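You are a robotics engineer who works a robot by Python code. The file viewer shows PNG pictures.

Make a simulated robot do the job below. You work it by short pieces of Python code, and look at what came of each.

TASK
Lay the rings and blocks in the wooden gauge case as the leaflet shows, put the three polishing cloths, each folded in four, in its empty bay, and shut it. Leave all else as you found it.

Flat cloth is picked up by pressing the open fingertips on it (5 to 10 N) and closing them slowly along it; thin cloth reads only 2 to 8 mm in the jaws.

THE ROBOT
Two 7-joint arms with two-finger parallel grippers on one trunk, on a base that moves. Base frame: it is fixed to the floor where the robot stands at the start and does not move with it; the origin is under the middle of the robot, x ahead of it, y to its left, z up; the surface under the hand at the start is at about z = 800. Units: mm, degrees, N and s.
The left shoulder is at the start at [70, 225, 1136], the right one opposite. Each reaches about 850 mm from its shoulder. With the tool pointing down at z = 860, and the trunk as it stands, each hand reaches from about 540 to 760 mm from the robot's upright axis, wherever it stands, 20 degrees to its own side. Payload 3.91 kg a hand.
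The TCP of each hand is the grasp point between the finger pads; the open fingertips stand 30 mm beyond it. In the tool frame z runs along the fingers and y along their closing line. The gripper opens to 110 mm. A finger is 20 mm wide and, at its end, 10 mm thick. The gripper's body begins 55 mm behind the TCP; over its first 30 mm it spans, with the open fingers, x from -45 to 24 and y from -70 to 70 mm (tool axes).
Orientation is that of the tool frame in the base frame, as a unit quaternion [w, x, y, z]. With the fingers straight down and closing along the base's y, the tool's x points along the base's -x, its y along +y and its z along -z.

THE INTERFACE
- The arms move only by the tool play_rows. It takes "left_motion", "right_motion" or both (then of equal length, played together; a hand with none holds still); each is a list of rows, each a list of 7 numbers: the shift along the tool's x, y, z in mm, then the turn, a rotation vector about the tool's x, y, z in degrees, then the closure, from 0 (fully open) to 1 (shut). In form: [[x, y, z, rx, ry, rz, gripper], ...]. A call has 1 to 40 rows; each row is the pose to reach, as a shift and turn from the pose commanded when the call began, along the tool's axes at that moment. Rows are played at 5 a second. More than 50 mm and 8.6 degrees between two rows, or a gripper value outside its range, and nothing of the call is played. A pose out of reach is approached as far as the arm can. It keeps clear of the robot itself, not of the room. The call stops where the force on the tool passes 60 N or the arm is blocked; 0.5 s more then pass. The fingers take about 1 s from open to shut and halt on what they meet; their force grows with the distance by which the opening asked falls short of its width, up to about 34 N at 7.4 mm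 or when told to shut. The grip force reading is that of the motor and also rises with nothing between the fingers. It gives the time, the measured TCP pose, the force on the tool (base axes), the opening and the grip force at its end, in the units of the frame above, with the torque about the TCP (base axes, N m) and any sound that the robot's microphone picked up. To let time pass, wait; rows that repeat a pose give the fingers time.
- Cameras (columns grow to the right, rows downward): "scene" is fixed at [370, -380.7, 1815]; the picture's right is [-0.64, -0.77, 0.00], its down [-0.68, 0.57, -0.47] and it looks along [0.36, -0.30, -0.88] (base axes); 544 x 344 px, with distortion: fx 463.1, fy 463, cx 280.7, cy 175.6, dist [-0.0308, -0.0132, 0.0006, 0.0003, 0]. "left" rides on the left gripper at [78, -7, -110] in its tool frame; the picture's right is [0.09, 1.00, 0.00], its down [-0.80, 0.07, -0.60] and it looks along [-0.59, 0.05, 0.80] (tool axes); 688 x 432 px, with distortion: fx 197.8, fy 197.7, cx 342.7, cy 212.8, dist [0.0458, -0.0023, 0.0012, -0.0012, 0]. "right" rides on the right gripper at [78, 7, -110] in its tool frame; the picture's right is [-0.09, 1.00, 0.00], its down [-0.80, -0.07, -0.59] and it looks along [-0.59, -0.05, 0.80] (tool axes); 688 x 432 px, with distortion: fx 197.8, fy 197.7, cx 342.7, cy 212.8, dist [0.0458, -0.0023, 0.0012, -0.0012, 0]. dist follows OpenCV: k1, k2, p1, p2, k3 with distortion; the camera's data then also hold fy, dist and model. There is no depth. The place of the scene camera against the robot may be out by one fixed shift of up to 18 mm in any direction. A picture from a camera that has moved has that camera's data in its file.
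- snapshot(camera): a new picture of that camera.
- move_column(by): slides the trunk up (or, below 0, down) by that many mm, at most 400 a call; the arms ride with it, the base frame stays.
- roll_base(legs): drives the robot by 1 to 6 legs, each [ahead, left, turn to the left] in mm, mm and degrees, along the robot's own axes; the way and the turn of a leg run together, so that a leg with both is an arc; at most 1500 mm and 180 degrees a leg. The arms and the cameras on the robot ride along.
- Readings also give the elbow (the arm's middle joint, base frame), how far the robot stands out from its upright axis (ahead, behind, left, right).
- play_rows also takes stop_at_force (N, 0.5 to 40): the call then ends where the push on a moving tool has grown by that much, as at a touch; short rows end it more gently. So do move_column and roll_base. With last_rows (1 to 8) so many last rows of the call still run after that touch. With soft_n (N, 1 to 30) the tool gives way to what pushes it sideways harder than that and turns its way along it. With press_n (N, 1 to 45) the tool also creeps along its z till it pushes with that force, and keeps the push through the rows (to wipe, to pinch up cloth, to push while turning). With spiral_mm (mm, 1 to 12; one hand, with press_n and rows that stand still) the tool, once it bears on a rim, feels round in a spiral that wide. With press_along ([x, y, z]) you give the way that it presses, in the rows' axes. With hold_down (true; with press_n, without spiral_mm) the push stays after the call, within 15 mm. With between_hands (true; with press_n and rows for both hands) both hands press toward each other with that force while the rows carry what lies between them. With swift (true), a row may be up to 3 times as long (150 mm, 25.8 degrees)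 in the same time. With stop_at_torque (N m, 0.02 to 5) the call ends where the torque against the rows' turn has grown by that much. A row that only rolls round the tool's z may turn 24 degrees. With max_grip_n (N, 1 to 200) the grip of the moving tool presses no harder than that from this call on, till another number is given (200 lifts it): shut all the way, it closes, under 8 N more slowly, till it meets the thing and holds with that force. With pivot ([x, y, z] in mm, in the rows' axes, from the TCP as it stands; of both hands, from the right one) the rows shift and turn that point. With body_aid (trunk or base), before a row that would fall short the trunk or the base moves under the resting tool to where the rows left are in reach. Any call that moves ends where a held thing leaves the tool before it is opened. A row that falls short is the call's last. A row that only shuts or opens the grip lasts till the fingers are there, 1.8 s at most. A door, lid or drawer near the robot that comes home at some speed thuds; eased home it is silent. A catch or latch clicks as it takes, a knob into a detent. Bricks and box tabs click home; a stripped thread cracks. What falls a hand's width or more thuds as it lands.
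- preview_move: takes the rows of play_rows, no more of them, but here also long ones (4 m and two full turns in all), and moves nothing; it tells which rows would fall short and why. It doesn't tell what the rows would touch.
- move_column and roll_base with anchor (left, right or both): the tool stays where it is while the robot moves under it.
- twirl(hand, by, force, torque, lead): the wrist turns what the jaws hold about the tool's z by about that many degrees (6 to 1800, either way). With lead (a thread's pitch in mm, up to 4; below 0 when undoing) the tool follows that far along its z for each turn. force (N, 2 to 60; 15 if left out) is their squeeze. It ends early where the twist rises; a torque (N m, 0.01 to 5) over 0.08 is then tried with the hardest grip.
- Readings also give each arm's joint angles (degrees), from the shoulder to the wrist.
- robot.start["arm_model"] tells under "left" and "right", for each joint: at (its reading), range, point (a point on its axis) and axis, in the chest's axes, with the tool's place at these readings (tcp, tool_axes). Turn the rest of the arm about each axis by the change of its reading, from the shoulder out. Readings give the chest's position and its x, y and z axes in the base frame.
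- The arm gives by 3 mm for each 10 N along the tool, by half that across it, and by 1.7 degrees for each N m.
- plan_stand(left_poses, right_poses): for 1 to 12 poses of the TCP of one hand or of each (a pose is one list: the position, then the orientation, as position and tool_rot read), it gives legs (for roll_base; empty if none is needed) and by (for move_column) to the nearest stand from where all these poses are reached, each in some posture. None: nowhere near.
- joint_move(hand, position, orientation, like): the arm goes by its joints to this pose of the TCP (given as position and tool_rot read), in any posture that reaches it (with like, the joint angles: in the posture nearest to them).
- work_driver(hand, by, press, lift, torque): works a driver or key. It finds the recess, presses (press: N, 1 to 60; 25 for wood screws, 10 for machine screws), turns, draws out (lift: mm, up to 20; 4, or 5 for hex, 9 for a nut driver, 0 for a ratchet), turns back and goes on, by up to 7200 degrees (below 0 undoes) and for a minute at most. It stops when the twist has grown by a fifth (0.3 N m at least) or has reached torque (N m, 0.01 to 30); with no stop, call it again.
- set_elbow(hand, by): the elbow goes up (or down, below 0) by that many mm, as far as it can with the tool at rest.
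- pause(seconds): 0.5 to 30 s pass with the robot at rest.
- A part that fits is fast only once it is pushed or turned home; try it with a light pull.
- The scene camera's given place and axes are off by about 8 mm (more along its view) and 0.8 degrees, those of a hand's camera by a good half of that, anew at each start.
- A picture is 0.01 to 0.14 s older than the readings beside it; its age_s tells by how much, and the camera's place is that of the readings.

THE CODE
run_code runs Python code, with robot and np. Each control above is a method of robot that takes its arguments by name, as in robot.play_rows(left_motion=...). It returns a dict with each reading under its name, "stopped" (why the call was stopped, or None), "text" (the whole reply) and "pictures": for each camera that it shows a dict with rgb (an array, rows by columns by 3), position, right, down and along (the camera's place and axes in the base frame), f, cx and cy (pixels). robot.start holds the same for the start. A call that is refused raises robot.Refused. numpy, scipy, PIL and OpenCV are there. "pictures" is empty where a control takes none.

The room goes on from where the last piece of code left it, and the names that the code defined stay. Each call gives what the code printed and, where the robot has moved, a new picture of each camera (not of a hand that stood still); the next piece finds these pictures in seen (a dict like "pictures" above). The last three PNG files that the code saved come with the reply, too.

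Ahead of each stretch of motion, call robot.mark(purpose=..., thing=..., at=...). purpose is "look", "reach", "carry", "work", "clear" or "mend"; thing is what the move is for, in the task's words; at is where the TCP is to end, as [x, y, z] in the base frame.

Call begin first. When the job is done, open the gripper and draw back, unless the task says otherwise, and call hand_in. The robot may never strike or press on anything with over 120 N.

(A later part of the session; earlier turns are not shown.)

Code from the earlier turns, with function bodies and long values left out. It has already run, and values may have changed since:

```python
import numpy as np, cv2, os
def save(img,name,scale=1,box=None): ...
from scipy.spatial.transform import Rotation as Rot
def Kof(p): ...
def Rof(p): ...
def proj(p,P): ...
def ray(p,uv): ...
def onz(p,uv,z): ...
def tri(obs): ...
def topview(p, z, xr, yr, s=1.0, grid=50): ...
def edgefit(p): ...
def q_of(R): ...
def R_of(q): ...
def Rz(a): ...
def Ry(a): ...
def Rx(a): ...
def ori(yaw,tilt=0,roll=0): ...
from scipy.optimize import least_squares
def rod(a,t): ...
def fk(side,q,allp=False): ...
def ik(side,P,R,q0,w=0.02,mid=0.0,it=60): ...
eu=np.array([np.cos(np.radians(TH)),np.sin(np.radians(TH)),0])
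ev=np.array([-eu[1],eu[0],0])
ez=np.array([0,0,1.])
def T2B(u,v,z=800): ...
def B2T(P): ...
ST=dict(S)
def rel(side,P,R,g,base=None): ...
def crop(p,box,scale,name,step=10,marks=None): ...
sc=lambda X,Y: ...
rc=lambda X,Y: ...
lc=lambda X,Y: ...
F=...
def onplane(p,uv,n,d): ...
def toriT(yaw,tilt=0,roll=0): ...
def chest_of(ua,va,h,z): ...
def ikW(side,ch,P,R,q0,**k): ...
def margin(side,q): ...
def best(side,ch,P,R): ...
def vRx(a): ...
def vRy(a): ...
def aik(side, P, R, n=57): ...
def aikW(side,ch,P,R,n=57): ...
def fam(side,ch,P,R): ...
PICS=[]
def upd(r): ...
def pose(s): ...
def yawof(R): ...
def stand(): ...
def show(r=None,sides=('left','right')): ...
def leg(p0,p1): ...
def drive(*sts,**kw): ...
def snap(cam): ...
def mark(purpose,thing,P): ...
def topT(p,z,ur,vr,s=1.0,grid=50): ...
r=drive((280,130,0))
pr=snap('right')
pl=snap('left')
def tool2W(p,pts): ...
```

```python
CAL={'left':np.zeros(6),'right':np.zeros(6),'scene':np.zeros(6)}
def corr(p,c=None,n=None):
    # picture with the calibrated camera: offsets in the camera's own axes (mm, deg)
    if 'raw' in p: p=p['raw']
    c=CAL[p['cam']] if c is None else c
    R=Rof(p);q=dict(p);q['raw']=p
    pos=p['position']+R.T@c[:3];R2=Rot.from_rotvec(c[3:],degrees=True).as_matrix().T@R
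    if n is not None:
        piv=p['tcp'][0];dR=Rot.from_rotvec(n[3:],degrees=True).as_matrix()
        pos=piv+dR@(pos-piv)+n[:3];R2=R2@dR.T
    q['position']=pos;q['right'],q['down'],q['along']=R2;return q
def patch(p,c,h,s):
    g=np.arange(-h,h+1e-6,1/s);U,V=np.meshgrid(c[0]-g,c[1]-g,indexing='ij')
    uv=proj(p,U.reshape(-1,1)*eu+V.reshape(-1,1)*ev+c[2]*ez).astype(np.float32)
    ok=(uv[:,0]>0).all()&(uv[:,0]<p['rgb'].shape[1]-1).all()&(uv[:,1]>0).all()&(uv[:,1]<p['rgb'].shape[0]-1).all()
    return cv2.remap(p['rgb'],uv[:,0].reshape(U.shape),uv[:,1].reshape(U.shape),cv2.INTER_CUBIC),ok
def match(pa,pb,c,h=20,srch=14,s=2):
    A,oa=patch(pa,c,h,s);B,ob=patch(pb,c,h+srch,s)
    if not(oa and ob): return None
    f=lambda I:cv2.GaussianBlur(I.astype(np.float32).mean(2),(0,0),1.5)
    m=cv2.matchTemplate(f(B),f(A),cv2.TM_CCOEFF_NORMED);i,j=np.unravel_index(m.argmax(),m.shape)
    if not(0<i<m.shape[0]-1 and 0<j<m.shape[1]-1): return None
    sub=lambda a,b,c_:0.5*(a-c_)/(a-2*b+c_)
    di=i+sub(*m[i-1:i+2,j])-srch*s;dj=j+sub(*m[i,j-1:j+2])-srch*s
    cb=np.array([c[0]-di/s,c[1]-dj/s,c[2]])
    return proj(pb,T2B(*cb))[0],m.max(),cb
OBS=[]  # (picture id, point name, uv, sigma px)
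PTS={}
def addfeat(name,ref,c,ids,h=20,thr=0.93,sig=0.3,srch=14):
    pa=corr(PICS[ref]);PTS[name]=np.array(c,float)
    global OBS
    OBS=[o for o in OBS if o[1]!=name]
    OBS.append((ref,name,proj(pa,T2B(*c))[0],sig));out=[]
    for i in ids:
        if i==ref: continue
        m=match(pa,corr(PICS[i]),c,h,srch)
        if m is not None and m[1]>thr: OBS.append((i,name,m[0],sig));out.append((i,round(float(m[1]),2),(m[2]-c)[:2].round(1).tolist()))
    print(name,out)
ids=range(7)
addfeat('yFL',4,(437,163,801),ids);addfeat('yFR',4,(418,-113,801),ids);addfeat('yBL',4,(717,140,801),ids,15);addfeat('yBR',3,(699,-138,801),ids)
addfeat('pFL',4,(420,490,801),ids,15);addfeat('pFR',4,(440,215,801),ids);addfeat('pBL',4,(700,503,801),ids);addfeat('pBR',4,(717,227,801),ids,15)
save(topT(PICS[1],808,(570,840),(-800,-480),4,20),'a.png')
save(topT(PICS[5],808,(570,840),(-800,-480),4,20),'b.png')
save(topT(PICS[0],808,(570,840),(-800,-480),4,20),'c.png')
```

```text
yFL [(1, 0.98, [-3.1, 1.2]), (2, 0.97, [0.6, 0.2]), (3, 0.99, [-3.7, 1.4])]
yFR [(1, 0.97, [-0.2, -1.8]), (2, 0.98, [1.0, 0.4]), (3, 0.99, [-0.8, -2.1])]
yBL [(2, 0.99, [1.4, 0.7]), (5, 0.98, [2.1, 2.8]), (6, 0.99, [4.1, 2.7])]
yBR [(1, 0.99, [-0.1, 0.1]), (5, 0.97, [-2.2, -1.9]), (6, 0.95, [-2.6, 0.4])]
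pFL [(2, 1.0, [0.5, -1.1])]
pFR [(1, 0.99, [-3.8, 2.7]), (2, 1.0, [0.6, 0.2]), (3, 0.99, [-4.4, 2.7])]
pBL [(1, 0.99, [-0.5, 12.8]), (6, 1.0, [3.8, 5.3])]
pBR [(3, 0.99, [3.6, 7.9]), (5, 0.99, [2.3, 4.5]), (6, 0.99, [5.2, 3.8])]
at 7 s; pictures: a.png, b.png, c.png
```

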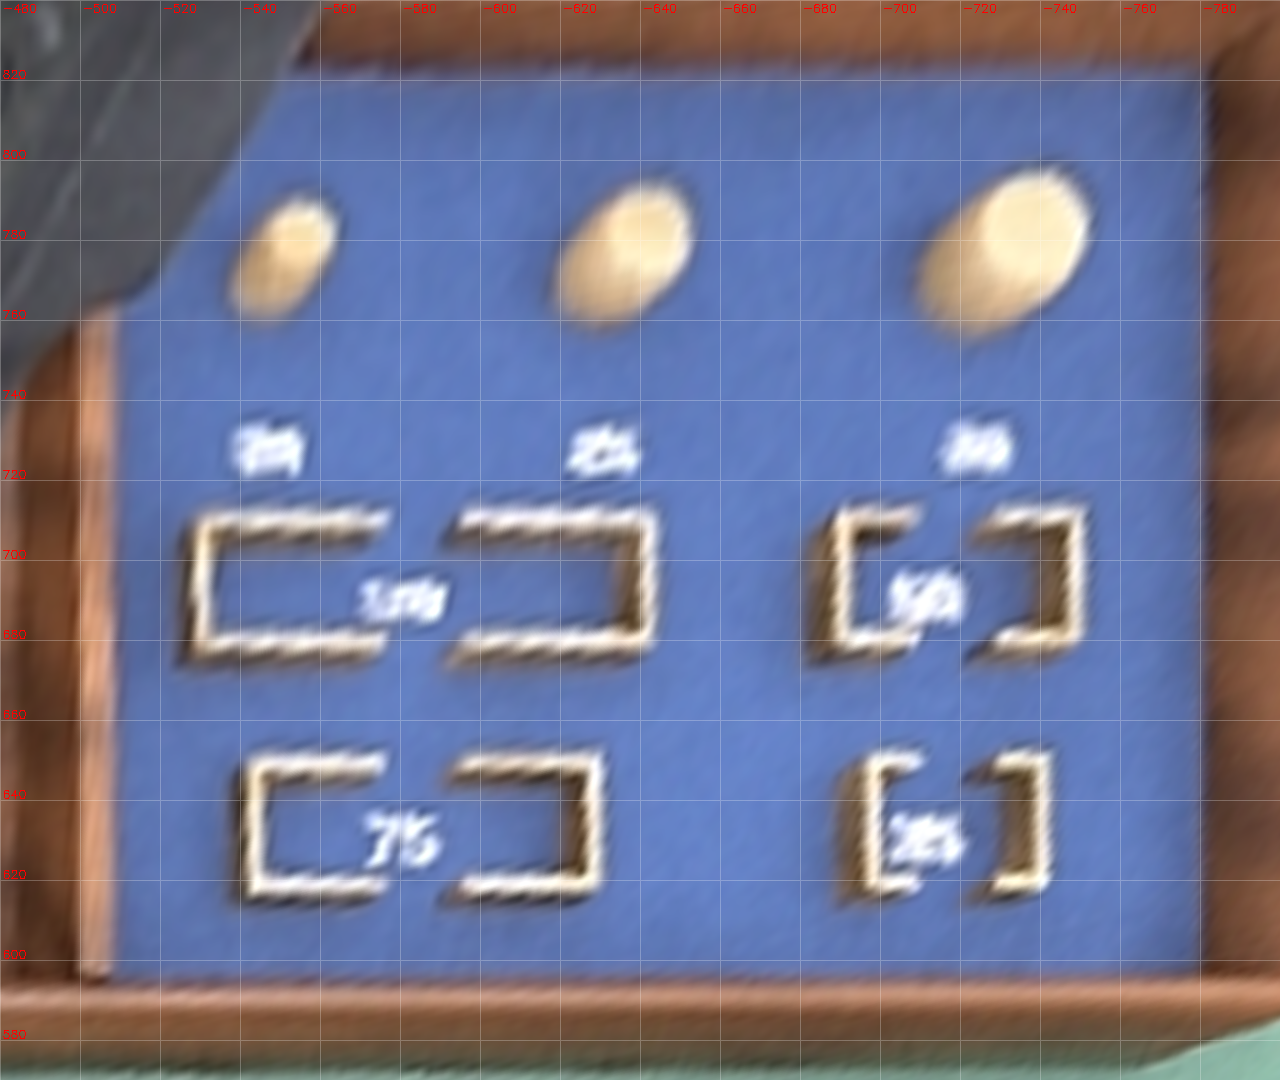

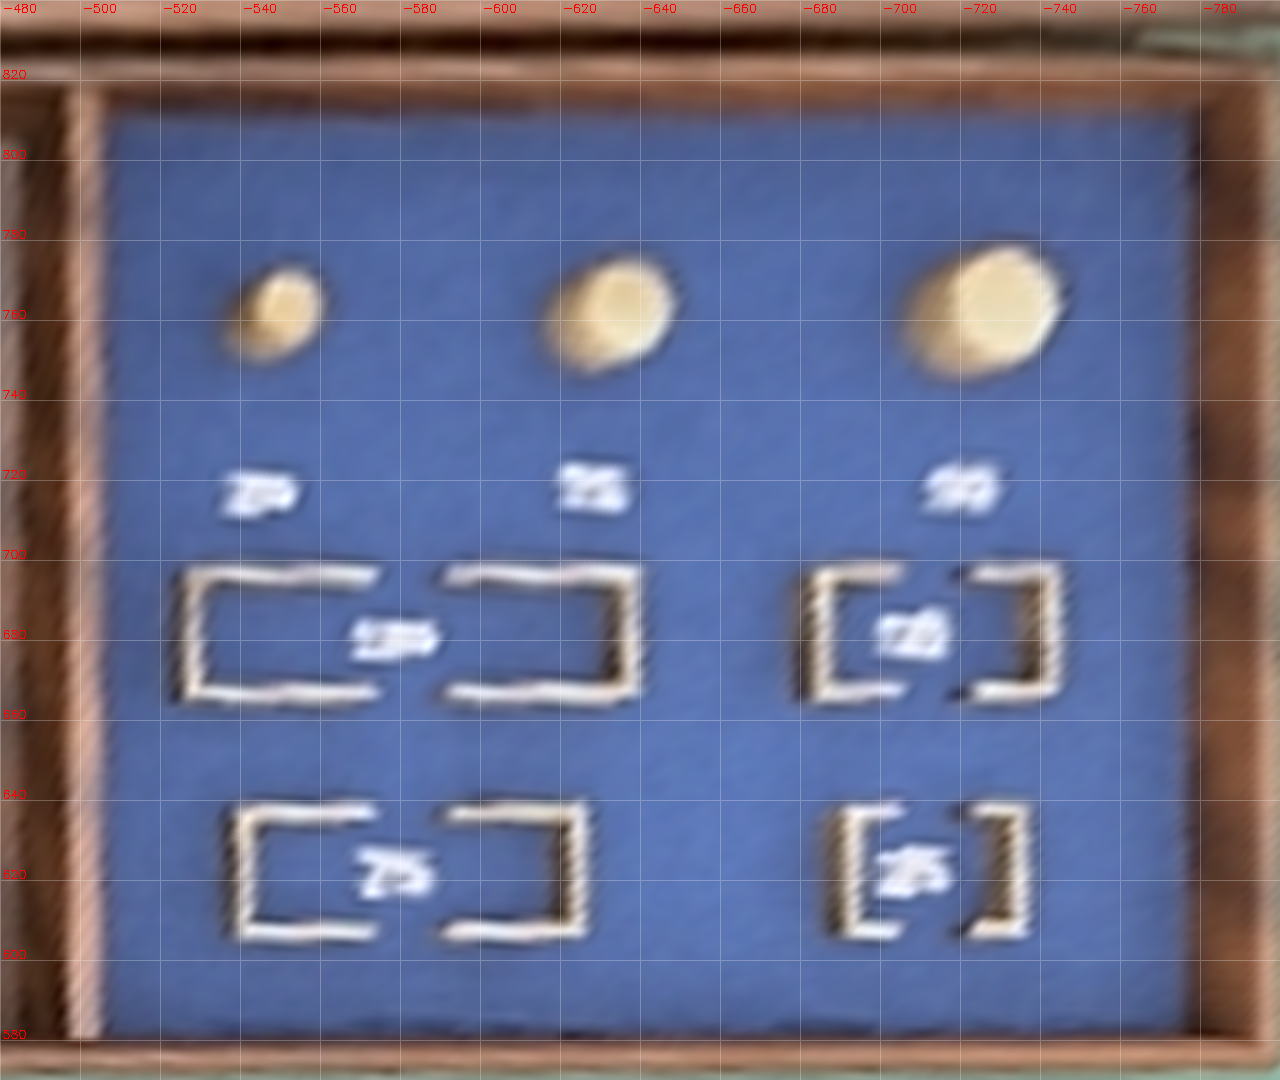

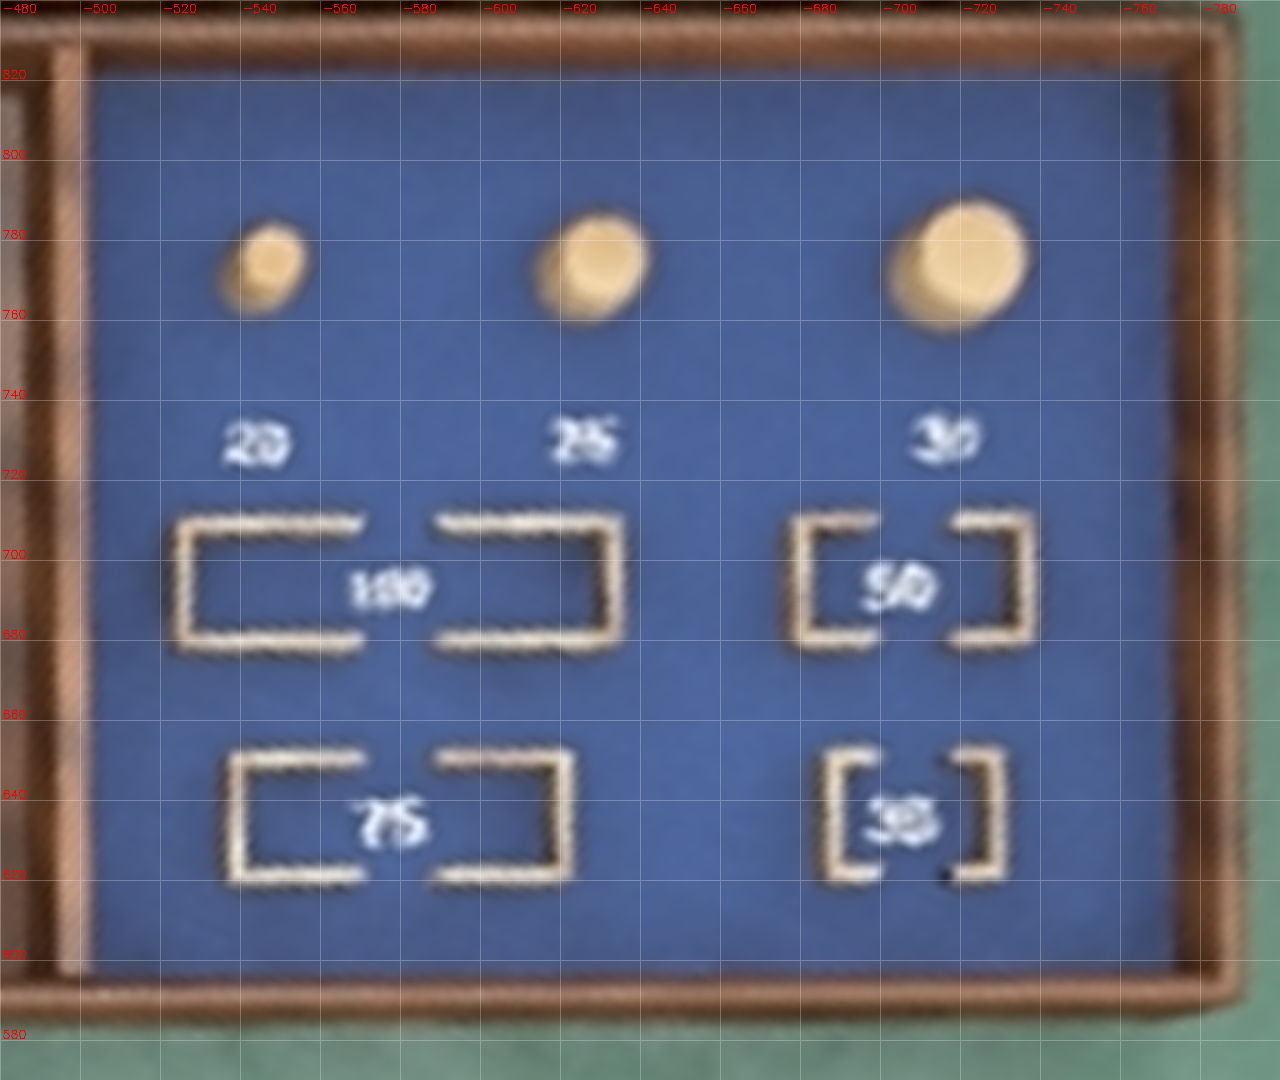

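```python
def blob(p,c,hu=9,hv=14,s=4):
    c=np.array(c,float)
    for it in range(4):
        h=max(hu,hv);A,ok=patch(p,c,h,s)
        if not ok: return None
        g=np.arange(-h,h+1e-6,1/s);U,V=np.meshgrid(c[0]-g,c[1]-g,indexing='ij')
        r=A[...,0].astype(float);w=np.clip(r-np.percentile(r,30)-25,0,None)*(np.abs(U-c[0])<=hu)*(np.abs(V-c[1])<=hv)
        c[0]=(U*w).sum()/w.sum();c[1]=(V*w).sum()/w.sum()
    return proj(p,T2B(*c))[0],c
LAB={'l20':(728,-546),'l25':(728,-630),'l30':(728,-724),'l100':(690,-580),'l75':(630,-580)}
for n,(u,v) in LAB.items():
    PTS[n]=np.array([u,v,808.]);OBS=[o for o in OBS if o[1]!=n]
    for i,(du,dv) in ((0,(2,3)),(1,(0,0)),(5,(-10,2))):
        uv,c=blob(PICS[i],(u+du,v+dv,808),8 if n in('l100','l75') else 9);OBS.append((i,n,uv,0.3));print(n,i,c)
crop(PICS[6],(200,235,490,285),5,'a.png');crop(PICS[3],(175,240,505,290),5,'b.png')
a=PICS[4]['rgb'];b=PICS[3]['rgb']
def cr(img,x,y): return cv2.resize(img[y-20:y+20,x-15:x+15],None,fx=12,fy=12,interpolation=cv2.INTER_CUBIC)
save(np.hstack([cr(a,268,185),cr(a,412,195),cr(b,268,195),cr(b,418,183)]),'c.png')
```

```text
l20 0 [ 728.8 -544.8  808. ]
l20 1 [ 727.6 -547.3  808. ]
l20 5 [ 716.8 -545.1  808. ]
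l25 0 [ 730.2 -626.   808. ]
l25 1 [ 727.2 -630.9  808. ]
l25 5 [ 718.3 -628.3  808. ]
l30 0 [ 730.5 -716.6  808. ]
l30 1 [ 727.9 -724.6  808. ]
l30 5 [ 718.2 -720.8  808. ]
l100 0 [ 692.9 -578.2  808. ]
l100 1 [ 689.8 -581.6  808. ]
l100 5 [ 680.2 -578.7  808. ]
l75 0 [ 634.8 -578.3  808. ]
l75 1 [ 630.4 -580.8  808. ]
l75 5 [ 621.9 -578.7  808. ]
at 7 s; pictures: a.png, b.png, c.png
```

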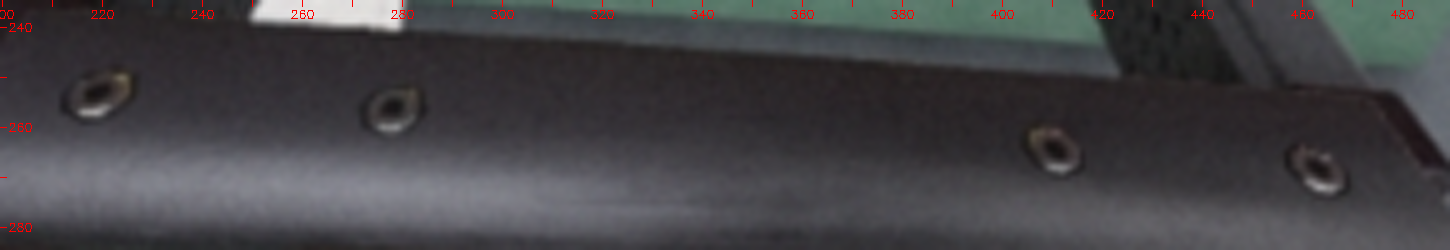

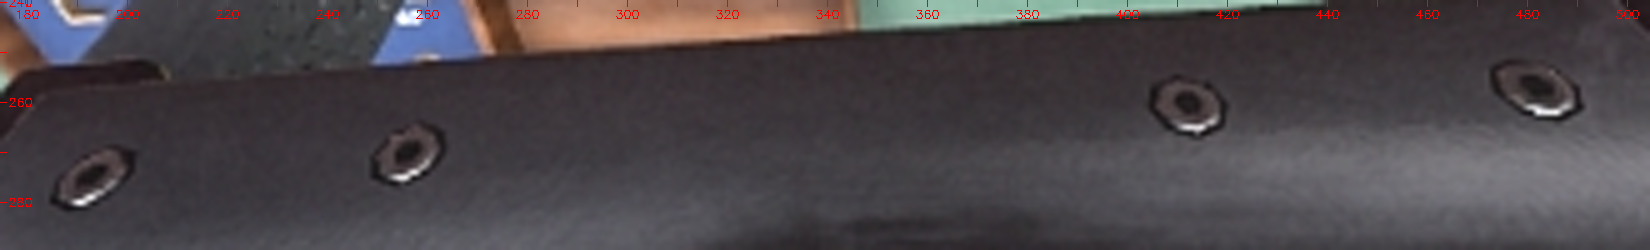

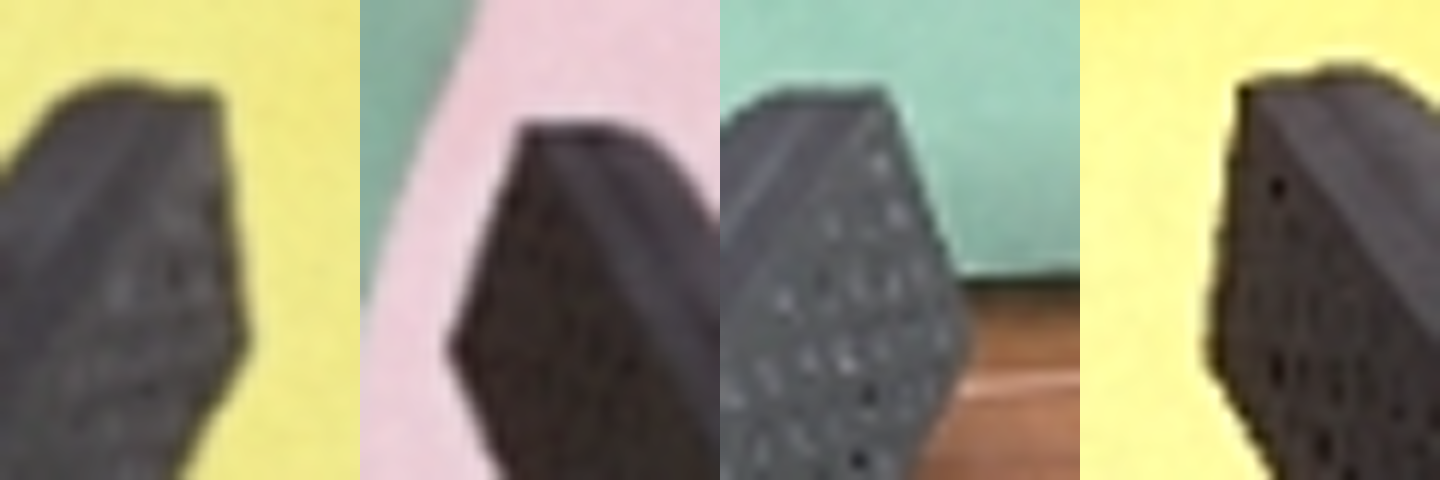

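```python
SCREW={'left':[(218.9,253.3),(278.3,256.1),(410.3,264.3),(463.1,267.9)],'right':[(193.3,274.9),(256.1,270.1),(412.1,260.1),(481.7,257.1)]}
FING={'left':[(270.8,172.0),(273.6,193.5),(409.8,184.6),(403.4,203.7)],'right':[(266.3,181.8),(273.8,202.4),(415.6,169.7),(412.7,192.5)]}
REFP={'left':PICS[2],'right':PICS[1]}
ZPRI={k:('table',1.0) for k in ('yFL','yFR','yBL','yBR','pFL','pFR','pBL','pBR')}
ZPRI.update({k:('felt',0) for k in LAB})
ZS={'table':800.,'felt':808.}
NUI={}
def bundle(verbose=True,ztab=(800,2.0),extra=None,sp=0.7,sr=0.12):
    names=sorted({o[1] for o in OBS});pids=sorted({o[0] for o in OBS if PICS[o[0]]['cam']!='scene'})
    zk=list(ZS)
    x0=np.r_[CAL['left'],CAL['right'],CAL['scene'],[24,-62,45,25,10,30,55],[ZS[k] for k in zk],np.concatenate([PTS[n] for n in names]),np.zeros(6*len(pids))]
    o1=25+len(zk);o2=o1+3*len(names)
    byp={}
    for o in OBS: byp.setdefault(o[0],[]).append(o)
    def un(x): return dict(left=x[:6],right=x[6:12],scene=x[12:18]),x[18:25],dict(zip(zk,x[25:o1])),dict(zip(names,x[o1:o2].reshape(-1,3))),dict(zip(pids,x[o2:].reshape(-1,6)))
    def f(x,det=False):
        C,g,Z,Pn,N=un(x);r=[];D={}
        for s in ('left','right'):
            r+=list(C[s][:3]/4)+list(C[s][3:]/0.4);p=corr(REFP[s],C[s])
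            e=proj(p,tool2W(p,[[g[0],y,g[1]] for y in (-g[2],-g[3],g[3],g[2])]))-SCREW[s];r+=list(e.ravel()/0.35);D[s+'screw']=e
            e=proj(p,tool2W(p,[[xx,y,g[5]] for y in (-g[6],g[6]) for xx in (g[4],-g[4])]))-FING[s];r+=list(e.ravel()/0.4);D[s+'fing']=e
        r+=list(C['scene'][:3]/10)+list(C['scene'][3:]/0.8)+[(g[4]-10)/1,(g[5]-30)/0.5,(g[6]-55)/0.3,(Z['table']-ztab[0])/ztab[1]]
        for n in names:
            if n in ZPRI: r.append((Pn[n][2]-Z[ZPRI[n][0]]-ZPRI[n][1])/0.5)
        for i,os_ in byp.items():
            p=corr(PICS[i],C[PICS[i]['cam']],N.get(i))
            e=proj(p,[T2B(*Pn[o[1]]) for o in os_])-np.array([o[2] for o in os_]);D[i]=dict(zip([o[1] for o in os_],e.round(1).tolist()))
            r+=list((e/np.array([o[3] for o in os_])[:,None]).ravel())
            if i in N: r+=list(N[i][:3]/sp)+list(N[i][3:]/sr)
        if extra: r+=extra(C,Z,Pn,N)
        return D if det else np.array(r)
    s=least_squares(f,x0,loss='soft_l1',f_scale=1.5,x_scale='jac',max_nfev=40)
    C,g,Z,Pn,N=un(s.x);CAL.update(C);PTS.update(Pn);ZS.update(Z);NUI.update(N)
    sd=np.sqrt(np.diag(np.linalg.pinv(s.jac.T@s.jac)))
    print('cost',round(s.cost,1),'n',len(s.fun)-len(s.x))
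    for i,k in enumerate(('left','right','scene')): print(k,np.round(C[k],2).tolist(),'sd',np.round(sd[6*i:6*i+6],2).tolist())
    print('grip',np.round(g,1),{k:round(v,1) for k,v in Z.items()})
    if verbose:
        for k,v in f(s.x,True).items(): print(k,v if isinstance(v,dict) else v.round(1).tolist(),np.round(N[k],2).tolist() if k in N else '')
addfeat('yBR',3,(699,-138,801),range(7));m=match(PICS[3],PICS[0],np.array([699,-138,801.]),15,14);print(m)
if m: OBS.append((0,'yBR',m[0],0.3))
bundle()
for k,v in PTS.items(): print(k,v)
```

```text
yBR [(1, 0.99, [-0.1, 0.1]), (5, 0.97, [-2.2, -1.9]), (6, 0.95, [-2.6, 0.4])]
None
cost 11.3 n 89
left [-0.04, -1.84, -3.19, -0.3, 0.45, -0.28] sd [0.27, 0.56, 1.04, 0.17, 0.1, 0.08]
right [0.33, 0.73, 6.18, 0.29, 0.16, 0.14] sd [0.23, 0.51, 0.98, 0.15, 0.08, 0.07]
scene [-2.98, 4.36, -1.26, -0.37, 0.11, 0.39] sd [7.73, 8.61, 6.33, 0.47, 0.42, 0.35]
grip [ 23.3 -63.4  45.3  24.8   9.5  29.9  55.2] {'table': np.float64(797.6), 'felt': np.float64(820.8)}
leftscrew [[0.1, -0.2], [-0.1, 0.0], [0.1, -0.0], [-0.1, 0.2]] 
leftfing [[0.1, 0.3], [0.1, -0.2], [0.2, -0.2], [-0.0, 0.1]] 
rightscrew [[-0.3, -0.0], [0.3, -0.0], [0.1, 0.2], [-0.1, -0.2]] 
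rightfing [[0.1, 0.0], [0.1, 0.5], [0.1, -0.1], [-0.3, -0.3]] 
4 {'yFL': [-0.1, -0.1], 'yFR': [-0.0, 0.1], 'yBL': [-0.0, 0.0], 'pFL': [-0.0, -0.0], 'pFR': [0.1, -0.1], 'pBL': [-0.0, -0.1], 'pBR': [0.0, 0.2]} [-0.08, 0.02, 0.08, -0.05, -0.01, 0.06]
1 {'yFL': [0.1, 0.1], 'yFR': [-0.0, -0.1], 'pFR': [-0.1, 0.1], 'pBL': [0.0, 0.0], 'l20': [0.0, -0.2], 'l25': [-0.0, 0.2], 'l30': [0.0, 0.0], 'l100': [0.1, 0.0], 'l75': [-0.1, -0.1], 'yBR': [-0.0, -0.1]} [-0.1, -0.02, -0.06, 0.02, 0.01, -0.01]
2 {'yFL': [-0.1, 0.0], 'yFR': [-0.1, 0.0], 'yBL': [-0.1, -0.1], 'pFL': [0.1, 0.0], 'pFR': [0.1, -0.0]} [-0.08, -0.29, 0.18, -0.01, 0.02, 0.02]
3 {'yFL': [0.1, 0.0], 'yFR': [0.2, 0.0], 'pFR': [-0.1, 0.0], 'pBR': [0.0, -0.1], 'yBR': [-0.0, -0.0]} [0.18, 0.25, -0.07, 0.02, 0.0, -0.02]
5 {'yBL': [0.1, -0.0], 'pBR': [-0.0, -0.0], 'l20': [-0.0, 0.2], 'l25': [0.0, -0.1], 'l30': [0.0, -0.1], 'l100': [-0.1, 0.1], 'l75': [0.0, -0.0], 'yBR': [0.1, 0.0]} [0.01, 0.17, 0.13, 0.06, -0.01, -0.01]
6 {'yBL': [0.0, 0.0], 'pBL': [-0.0, 0.0], 'pBR': [-0.0, -0.1], 'yBR': [-0.0, 0.0]} [0.07, -0.16, -0.02, -0.05, -0.01, -0.01]
0 {'l20': [-0.0, 0.0], 'l25': [0.1, 0.0], 'l30': [0.1, -0.1], 'l100': [0.0, 0.1], 'l75': [-0.1, -0.1]} 
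yFL [435.5 165.8 798.5]
yFR [ 419.  -113.2  798.5]
yBL [720.6 145.7 798.6]
yBR [ 697.9 -136.9  798.7]
pFL [415.4 497.6 798.6]
pFR [437.9 218.8 798.8]
pBL [700.2 515.1 798.7]
pBR [720.8 234.5 798.6]
l20 [ 714.3 -533.5  820.8]
l25 [ 714.9 -613.6  820.7]
l30 [ 714.7 -702.6  820.8]
l100 [ 678.6 -566.3  820.8]
l75 [ 621.9 -565.9  820.8]
at 7 s; pictures: none, as the robot has not moved
```

```python
def cp(i): return corr(PICS[i],None,NUI.get(i))
for k,o in F.items():
    X,e=tri([(cp(p['id']),uv) for p,uv in o]);print(k,B2T(X),e)
ims=[topT(cp(i),815,(780,1070),(-40,330),2,20) for i in (0,5,6)]
save(np.hstack(ims[:2]),'a.png');save(ims[2],'b.png')
for n,uv,v in (('TLfront',sc(75,540),-262),('TLback',sc(45,472),-262),('TRfront',sc(1260,108),-765),('TRback',sc(1212,60),-765)):
    print(n,B2T(onplane(cp(0),uv,ev,v)))
r5=lambda X,Y:(439-(X/3.5-0.5),289-(Y/3.5-0.5))
l6=lambda X,Y:(319-(X/5-0.5),279-(Y/5-0.5))
for n,o in {'TLfront':[(0,sc(75,540)),(5,r5(298,224)),(6,l6(858,347))],'TLback':[(0,sc(45,472)),(5,r5(293,192)),(6,l6(793,283))],'TRfront':[(0,sc(1260,108)),(5,r5(1085,158))],'TRback':[(0,sc(1212,60)),(5,r5(1040,130))],'leafTR':[(0,sc(492,30)),(6,l6(1287,83))],'leafBL':[(0,(148,264)),(6,l6(140,625)),(5,r5(115,437))],'rimFR':[(0,sc(1450,942)),(5,r5(1110,743)),(1,rc(190,72))],'rimFL':[(5,r5(338,810)),(1,rc(1343,330))]}.items():
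    X,e=tri([(cp(i),uv) for i,uv in o]);print(n,B2T(X),e)
```

```text
rimFR [ 575.7 -764.8  836.9] [0.5, 0.5]
rimBR [ 813.  -764.9  837.6] [0.1, 0.1]
rimBL [ 815.5 -266.5  832.6] [1.2, 1.4, 1.6]
botFL [ 574.4 -267.3  797.3] [0.3, 0.3]
rimFL [ 575.8 -266.   835.3] [1.5, 1.5]
lidBL [ 823.3 -267.8  837.7] [2.1, 2.2, 0.6]
lidBR [ 816.6 -762.4  844.1] [1.1, 1.1]
lidTLback [ 903.7 -268.2 1064.5] [1.4, 1.4]
p20 [ 759.4 -536.6  824.3] [0.6, 0.6]
p25 [ 757.4 -616.   827.6] [0.6, 0.6]
p30 [ 758.3 -707.7  824.8] [0.6, 0.6]
s100a [ 693.2 -514.4  826.1] [1.0, 1.0]
s100c [ 664.3 -617.5  829.3] [0.1, 0.1]
s75a [ 636.6 -526.3  827.1] [0.6, 0.6]
s75c [ 607.4 -606.1  826.8] [0.3, 0.3]
s50a [ 692.5 -661.5  830.2] [0.1, 0.1]
s50c [ 664.4 -718.5  827.7] [0.3, 0.3]
s30a [ 635.2 -668.4  832. ] [0.2, 0.2]
s30c [ 605.4 -708.6  830.4] [0.5, 0.5]
bayBL [ 789.1 -279.1  824.9] [12.2, 3.7, 12.9]
TLfront [ 750.3 -262.  1290.1]
TLback [ 791.1 -262.  1257.7]
TRfront [ 867.8 -765.  1075. ]
TRback [ 900.3 -765.  1067.9]
TLfront [ 867.1 -268.8 1071.8] [2.2, 1.5, 0.8]
TLback [ 900.9 -267.6 1065.2] [2.8, 1.9, 1.3]
TRfront [ 868.8 -766.2 1073.3] [0.0, 0.0]
TRback [ 900.4 -764.8 1068.1] [0.2, 0.2]
leafTR [1031.  -502.7 1061.9] [1.5, 1.5]
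leafBL [854.6 -88.8 804.1] [2.8, 2.5, 0.2]
rimFR [ 575.5 -764.5  837.5] [0.4, 0.3, 0.7]
rimFL [ 575.6 -266.2  839.8] [0.3, 0.3]
at 7 s; pictures: a.png, b.png
```

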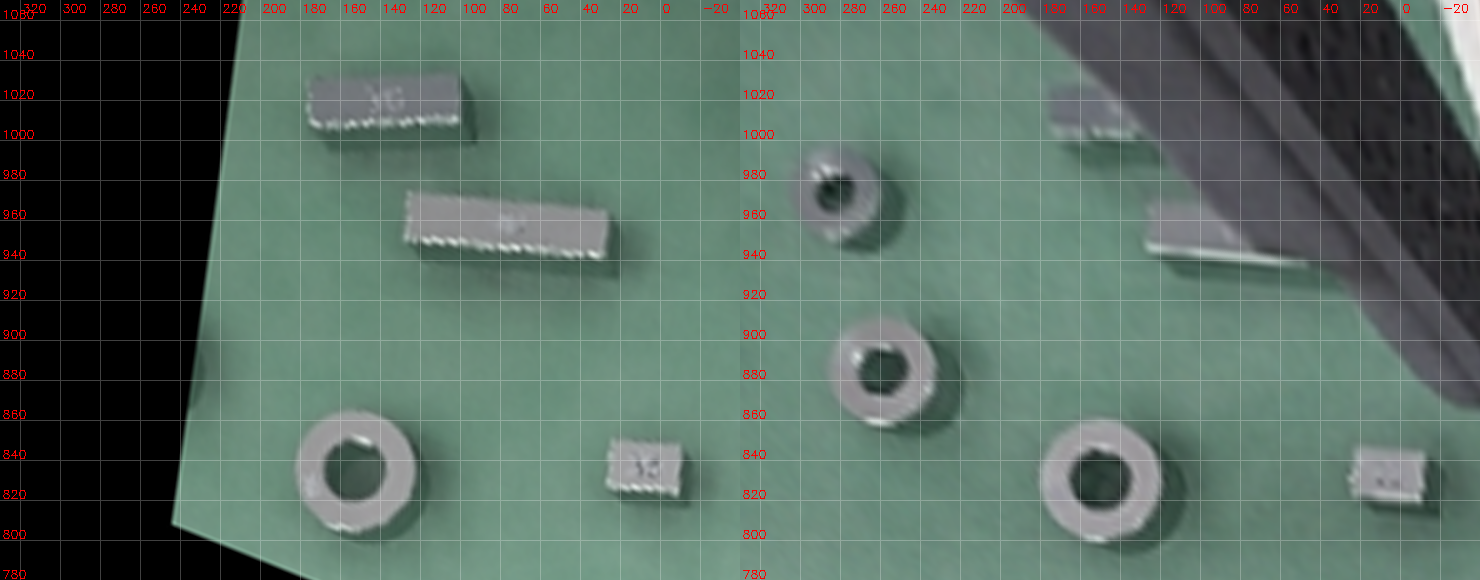

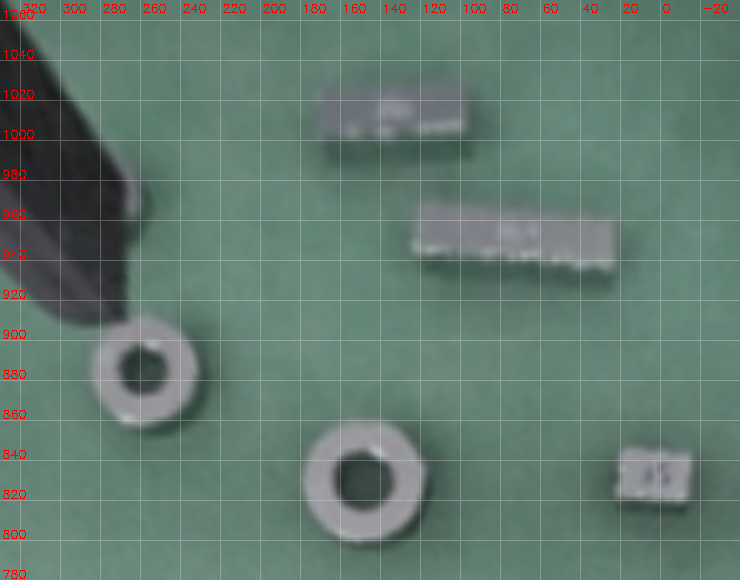

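```python
def chest():
    return np.array(ST['chest position'],float),np.array(ST['chest axes'],float).T
def natural(side,P,R,ch=None,q5=0):
    Q,m=aikW(side,ch or chest(),P,R,85)
    if not len(Q): return None
    sel=Q[:,5]<-20
    if not sel.any(): return None
    Q=Q[sel];m=m[sel];c=np.abs(Q[:,4]-q5)*0.3+np.abs(Q[:,2])*0.3+np.clip(15-m,0,None)*3
    return Q[c.argmin()]
def jpath(side,q0,q1,n=11):
    c,Rc=chest()
    for t in np.linspace(0,1,n):
        q=np.array(q0)*(1-t)+np.array(q1)*t;P,R,pts,_=fk(side,q,True)
        print('%.1f'%t,B2T(c+Rc@P),np.round(B2T(Rc@R[:,2]),2).tolist(),'elbow',B2T(c+Rc@pts[3]),'wrist',B2T(c+Rc@pts[5]))
Pl=T2B(940,282,925);Rl=toriT(0,15)
ql=natural('left',Pl,Rl);print(ql,natural('left',T2B(967,282,833),Rl))
jpath('left',ST['left_joint angles'],ql)
```

```text
[ 34.5  -2.8  -7.7  68.    0.  -87.6   8.4] [ 41.3  -3.7  -7.3  42.7   0.  -69.1   8.3]
0.0 [ 713.7   43.  1239.6] [0.01, -0.0, -1.0] elbow [ 483.1  284.1 1548.6] wrist [ 712.7   43.1 1429.6]
0.1 [ 683.9  -64.  1212.2] [-0.02, -0.29, -0.96] elbow [ 532.8  285.2 1517.7] wrist [ 687.8   -9.1 1394.1]
0.2 [ 646.  -159.9 1233.5] [-0.08, -0.6, -0.79] elbow [ 575.3  287.2 1477.9] wrist [ 661.9  -45.2 1384.1]
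0.3 [ 629.6 -226.4 1299.3] [-0.1, -0.86, -0.5] elbow [ 609.2  290.  1430.8] wrist [ 648.5  -63.  1394.5]
0.4 [ 658.8 -249.2 1384.7] [0.01, -0.99, -0.16] elbow [ 633.4  293.8 1377.9] wrist [ 656.7  -61.5 1414.3]
0.5 [ 739.7 -222.6 1451.3] [0.27, -0.96, 0.12] elbow [ 646.8  298.6 1321. ] wrist [ 689.3  -40.7 1429.6]
0.6 [ 854.2 -150.6 1462.3] [0.59, -0.78, 0.19] elbow [ 648.9  304.3 1262. ] wrist [ 741.9   -1.6 1426.2]
0.7 [ 965.5  -46.  1397.9] [0.85, -0.52, 0.02] elbow [ 639.1  310.8 1203.2] wrist [ 803.6   53.5 1393.6]
0.8 [1032.3   73.  1264.8] [0.91, -0.26, -0.33] elbow [ 617.2  318.  1146.7] wrist [ 859.6  121.8 1327.1]
0.9 [1025.9  187.1 1093.7] [0.7, -0.06, -0.71] elbow [ 583.7  325.7 1095.1] wrist [ 893.4  199.3 1229.4]
1.0 [941.  281.4 926.8] [0.26, -0.0, -0.97] elbow [ 539.5  333.8 1051. ] wrist [ 891.3  281.8 1110.1]
at 7 s; pictures: none, as the robot has not moved
```

```python
def jmove(side,P,R,like=None):
    kw=dict(hand=side,position=[float(x) for x in P],orientation=[float(x) for x in q_of(R)])
    if like is not None: kw['like']=[float(x) for x in like]
    return upd(robot.joint_move(**kw))
mark('reach','ring 20',Pl)
try:
    r=jmove('left',Pl,Rl,ql);show(r)
    pl=snap('left');save(pl,'a.png',2)
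except robot.Refused as e: print('refused',e)
```

```text
t 12.6 stopped None stand [285.  129.5   0. ] chest z 1286.1
  left T [941.2 281.1 923.8] yaw -0.0 z [0.259, -0.002, -0.966] w 110.1 gf 0.2 F [-0.5 -0.5  0.5] q [33, -3, -8, 70, 1, -88, 8]
  right T [ 663.7 -278.8 1296.7] yaw -0.2 z [-0.002, -0.0, -1.0] w 110.1 gf 0.0 F [0.1 0.7 0.8] q [4, 144, 7, 103, -84, 55, 108]
at 13 s; pictures: scene, right, left, a.png
```

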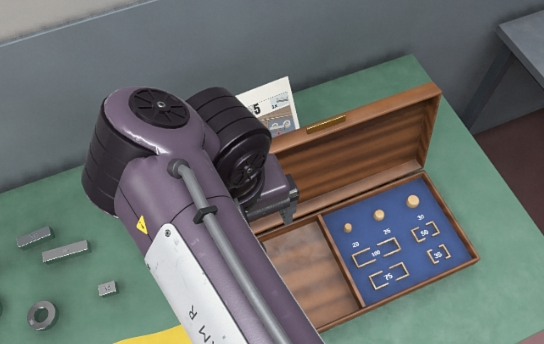

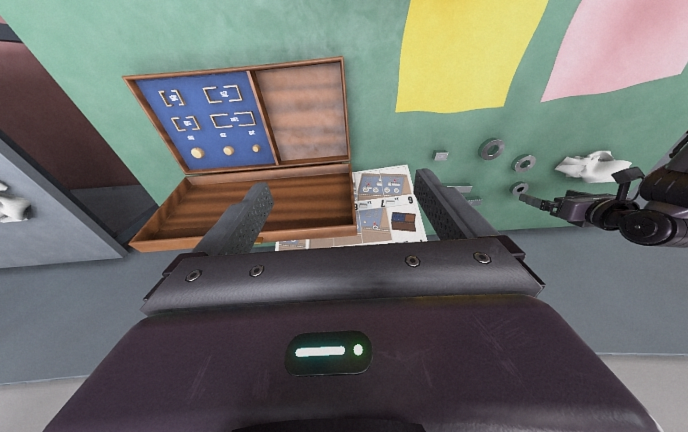

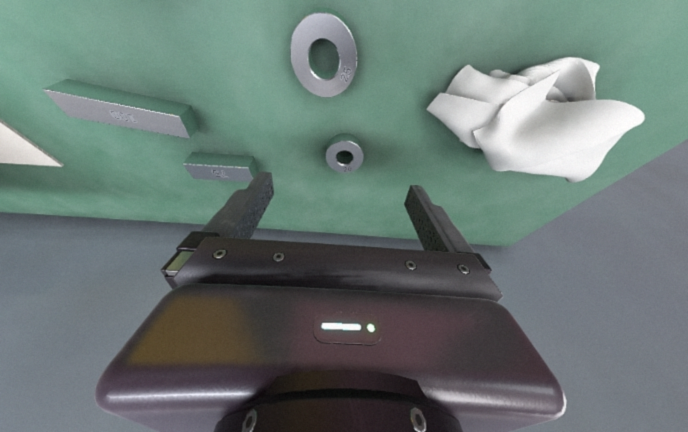

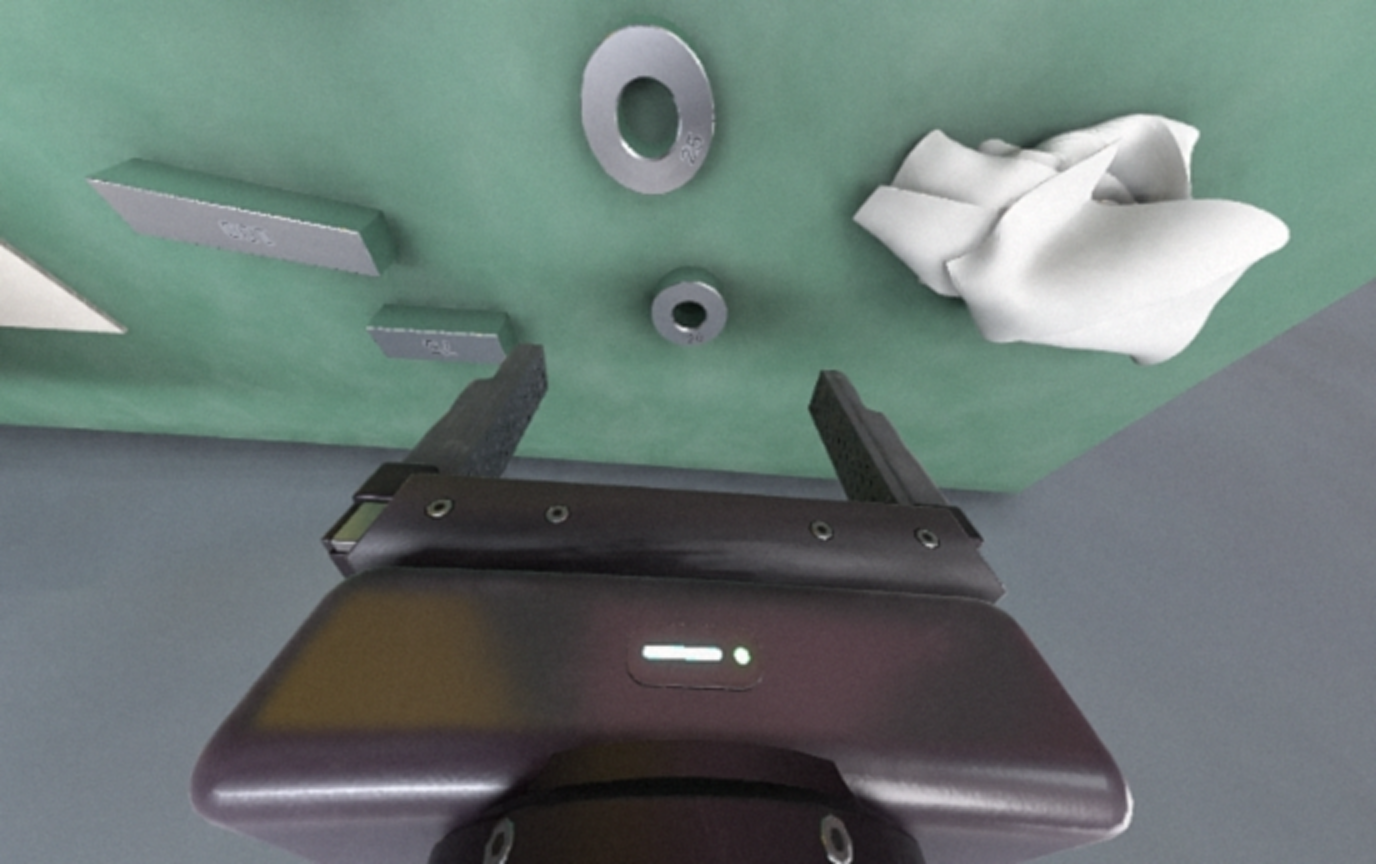

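```python
print(pl['id'])
save(np.ascontiguousarray(pl['rgb'][40:200,410:660][::-1,::-1]),'c.png',6)
def circfit(p,c,r0,z,sign,w=3.5,angs=None):
    # edge points on the plane z round centre c; sign=+1: brighter (less green) inside
    c=np.array(c,float);angs=np.radians(np.arange(0,360,6) if angs is None else angs)
    im=p['rgb'].astype(np.float32);ch=im[...,0]+im[...,2]-im[...,1]
    for it in range(3):
        rs=np.arange(r0-w,r0+w+1e-6,0.1);pts=[]
        for a in angs:
            U=c[0]+rs*np.cos(a);V=c[1]+rs*np.sin(a)
            uv=proj(p,U[:,None]*eu+V[:,None]*ev+z*ez).astype(np.float32)
            val=cv2.remap(ch,uv[:,0][None],uv[:,1][None],cv2.INTER_CUBIC)[0]
            g=-sign*np.gradient(cv2.GaussianBlur(val[None],(0,0),4)[0]);i=g.argmax()
            if 0<i<len(rs)-1: pts.append((U[i],V[i]))
        pts=np.array(pts)
        s=least_squares(lambda x:np.hypot(pts[:,0]-x[0],pts[:,1]-x[1])-x[2],[*c,r0],loss='soft_l1',f_scale=0.3);c=s.x[:2];r0=s.x[2]
    return c,r0,np.median(np.abs(s.fun))
for n,c,ro,ri,ids in (('r20',(973,282),22.5,10,(5,7)),('r25',(884,258),26.5,12.5,(5,6,7)),('r30',(829,149),30,15,(0,5,6))):
    OBS=[o for o in OBS if o[1]!=n];PTS[n]=np.array([*c,815.]);ZPRI[n]=('ring',0)
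    for i in ids:
        cc=np.array(c)+(np.array([5,4]) if i==0 else 0)
        a=circfit(cp(i),cc,ro,815,1);b=circfit(cp(i),a[0],ri,815,-1,2.5);print(n,i,a,b)
        OBS.append((i,n,proj(cp(i),T2B(*((a[0]+b[0])/2),815))[0],0.3))
ZS['ring']=815.
bundle(False);print({k:PTS[k] for k in ('r20','r25','r30')})
save(topT(cp(7),ZS['ring'],(840,1050),(0,330),4,20),'a.png')
```

```text
7
r20 5 (array([973.1, 281.8]), np.float64(21.592584919697803), np.float64(0.8021929158703074)) (array([973.2, 282.7]), np.float64(9.475856929004225), np.float64(0.31093944902935533))
r20 7 (array([976.5, 285.1]), np.float64(22.32998696872826), np.float64(0.22343705011413562)) (array([975.8, 285.1]), np.float64(9.642319093710165), np.float64(0.23409762036925574))
r25 5 (array([884.7, 259. ]), np.float64(26.55408646045672), np.float64(0.48330838327022896)) (array([884.5, 258.5]), np.float64(12.23167163475977), np.float64(0.40362420671815347))
r25 6 (array([884.6, 258.1]), np.float64(26.573562575540755), np.float64(0.44836193203570396)) (array([884.8, 258.8]), np.float64(12.116885564384203), np.float64(0.42738556975538966))
r25 7 (array([886.7, 259.6]), np.float64(26.359079157732456), np.float64(0.1928380393802307)) (array([886.2, 259.5]), np.float64(12.631394201578319), np.float64(0.20220851229912906))
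r30 0 (array([834.8, 152.6]), np.float64(29.964784136688817), np.float64(0.21452356658611293)) (array([834.9, 152.9]), np.float64(15.537547924868672), np.float64(0.2945837712424648))
r30 5 (array([829.9, 149.7]), np.float64(30.070008432295023), np.float64(0.2666917984698358)) (array([830. , 149.9]), np.float64(15.287847122009444), np.float64(0.3013409128015301))
r30 6 (array([829.7, 148.3]), np.float64(30.042949525484147), np.float64(0.3908225873935738)) (array([829.6, 148.4]), np.float64(14.809478929257068), np.float64(0.4184325198563661))
cost 13.9 n 98
left [-0.09, -2.15, -3.46, -0.43, 0.47, -0.29] sd [0.25, 0.52, 1.06, 0.14, 0.1, 0.07]
right [0.33, 0.47, 5.95, 0.17, 0.16, 0.15] sd [0.22, 0.48, 1.0, 0.12, 0.08, 0.07]
scene [-6.76, 7.03, 1.66, -0.27, 0.29, 0.07] sd [7.15, 8.36, 2.93, 0.48, 0.35, 0.15]
grip [ 23.4 -63.3  45.4  24.9   9.5  29.8  55.2] {'table': np.float64(797.4), 'felt': np.float64(820.8), 'ring': np.float64(815.1)}
{'r20': array([976.1, 284.9, 814.9]), 'r25': array([886.2, 259.5, 815.2]), 'r30': array([831.1, 149.8, 815.2])}
at 13 s; pictures: c.png, a.png
```

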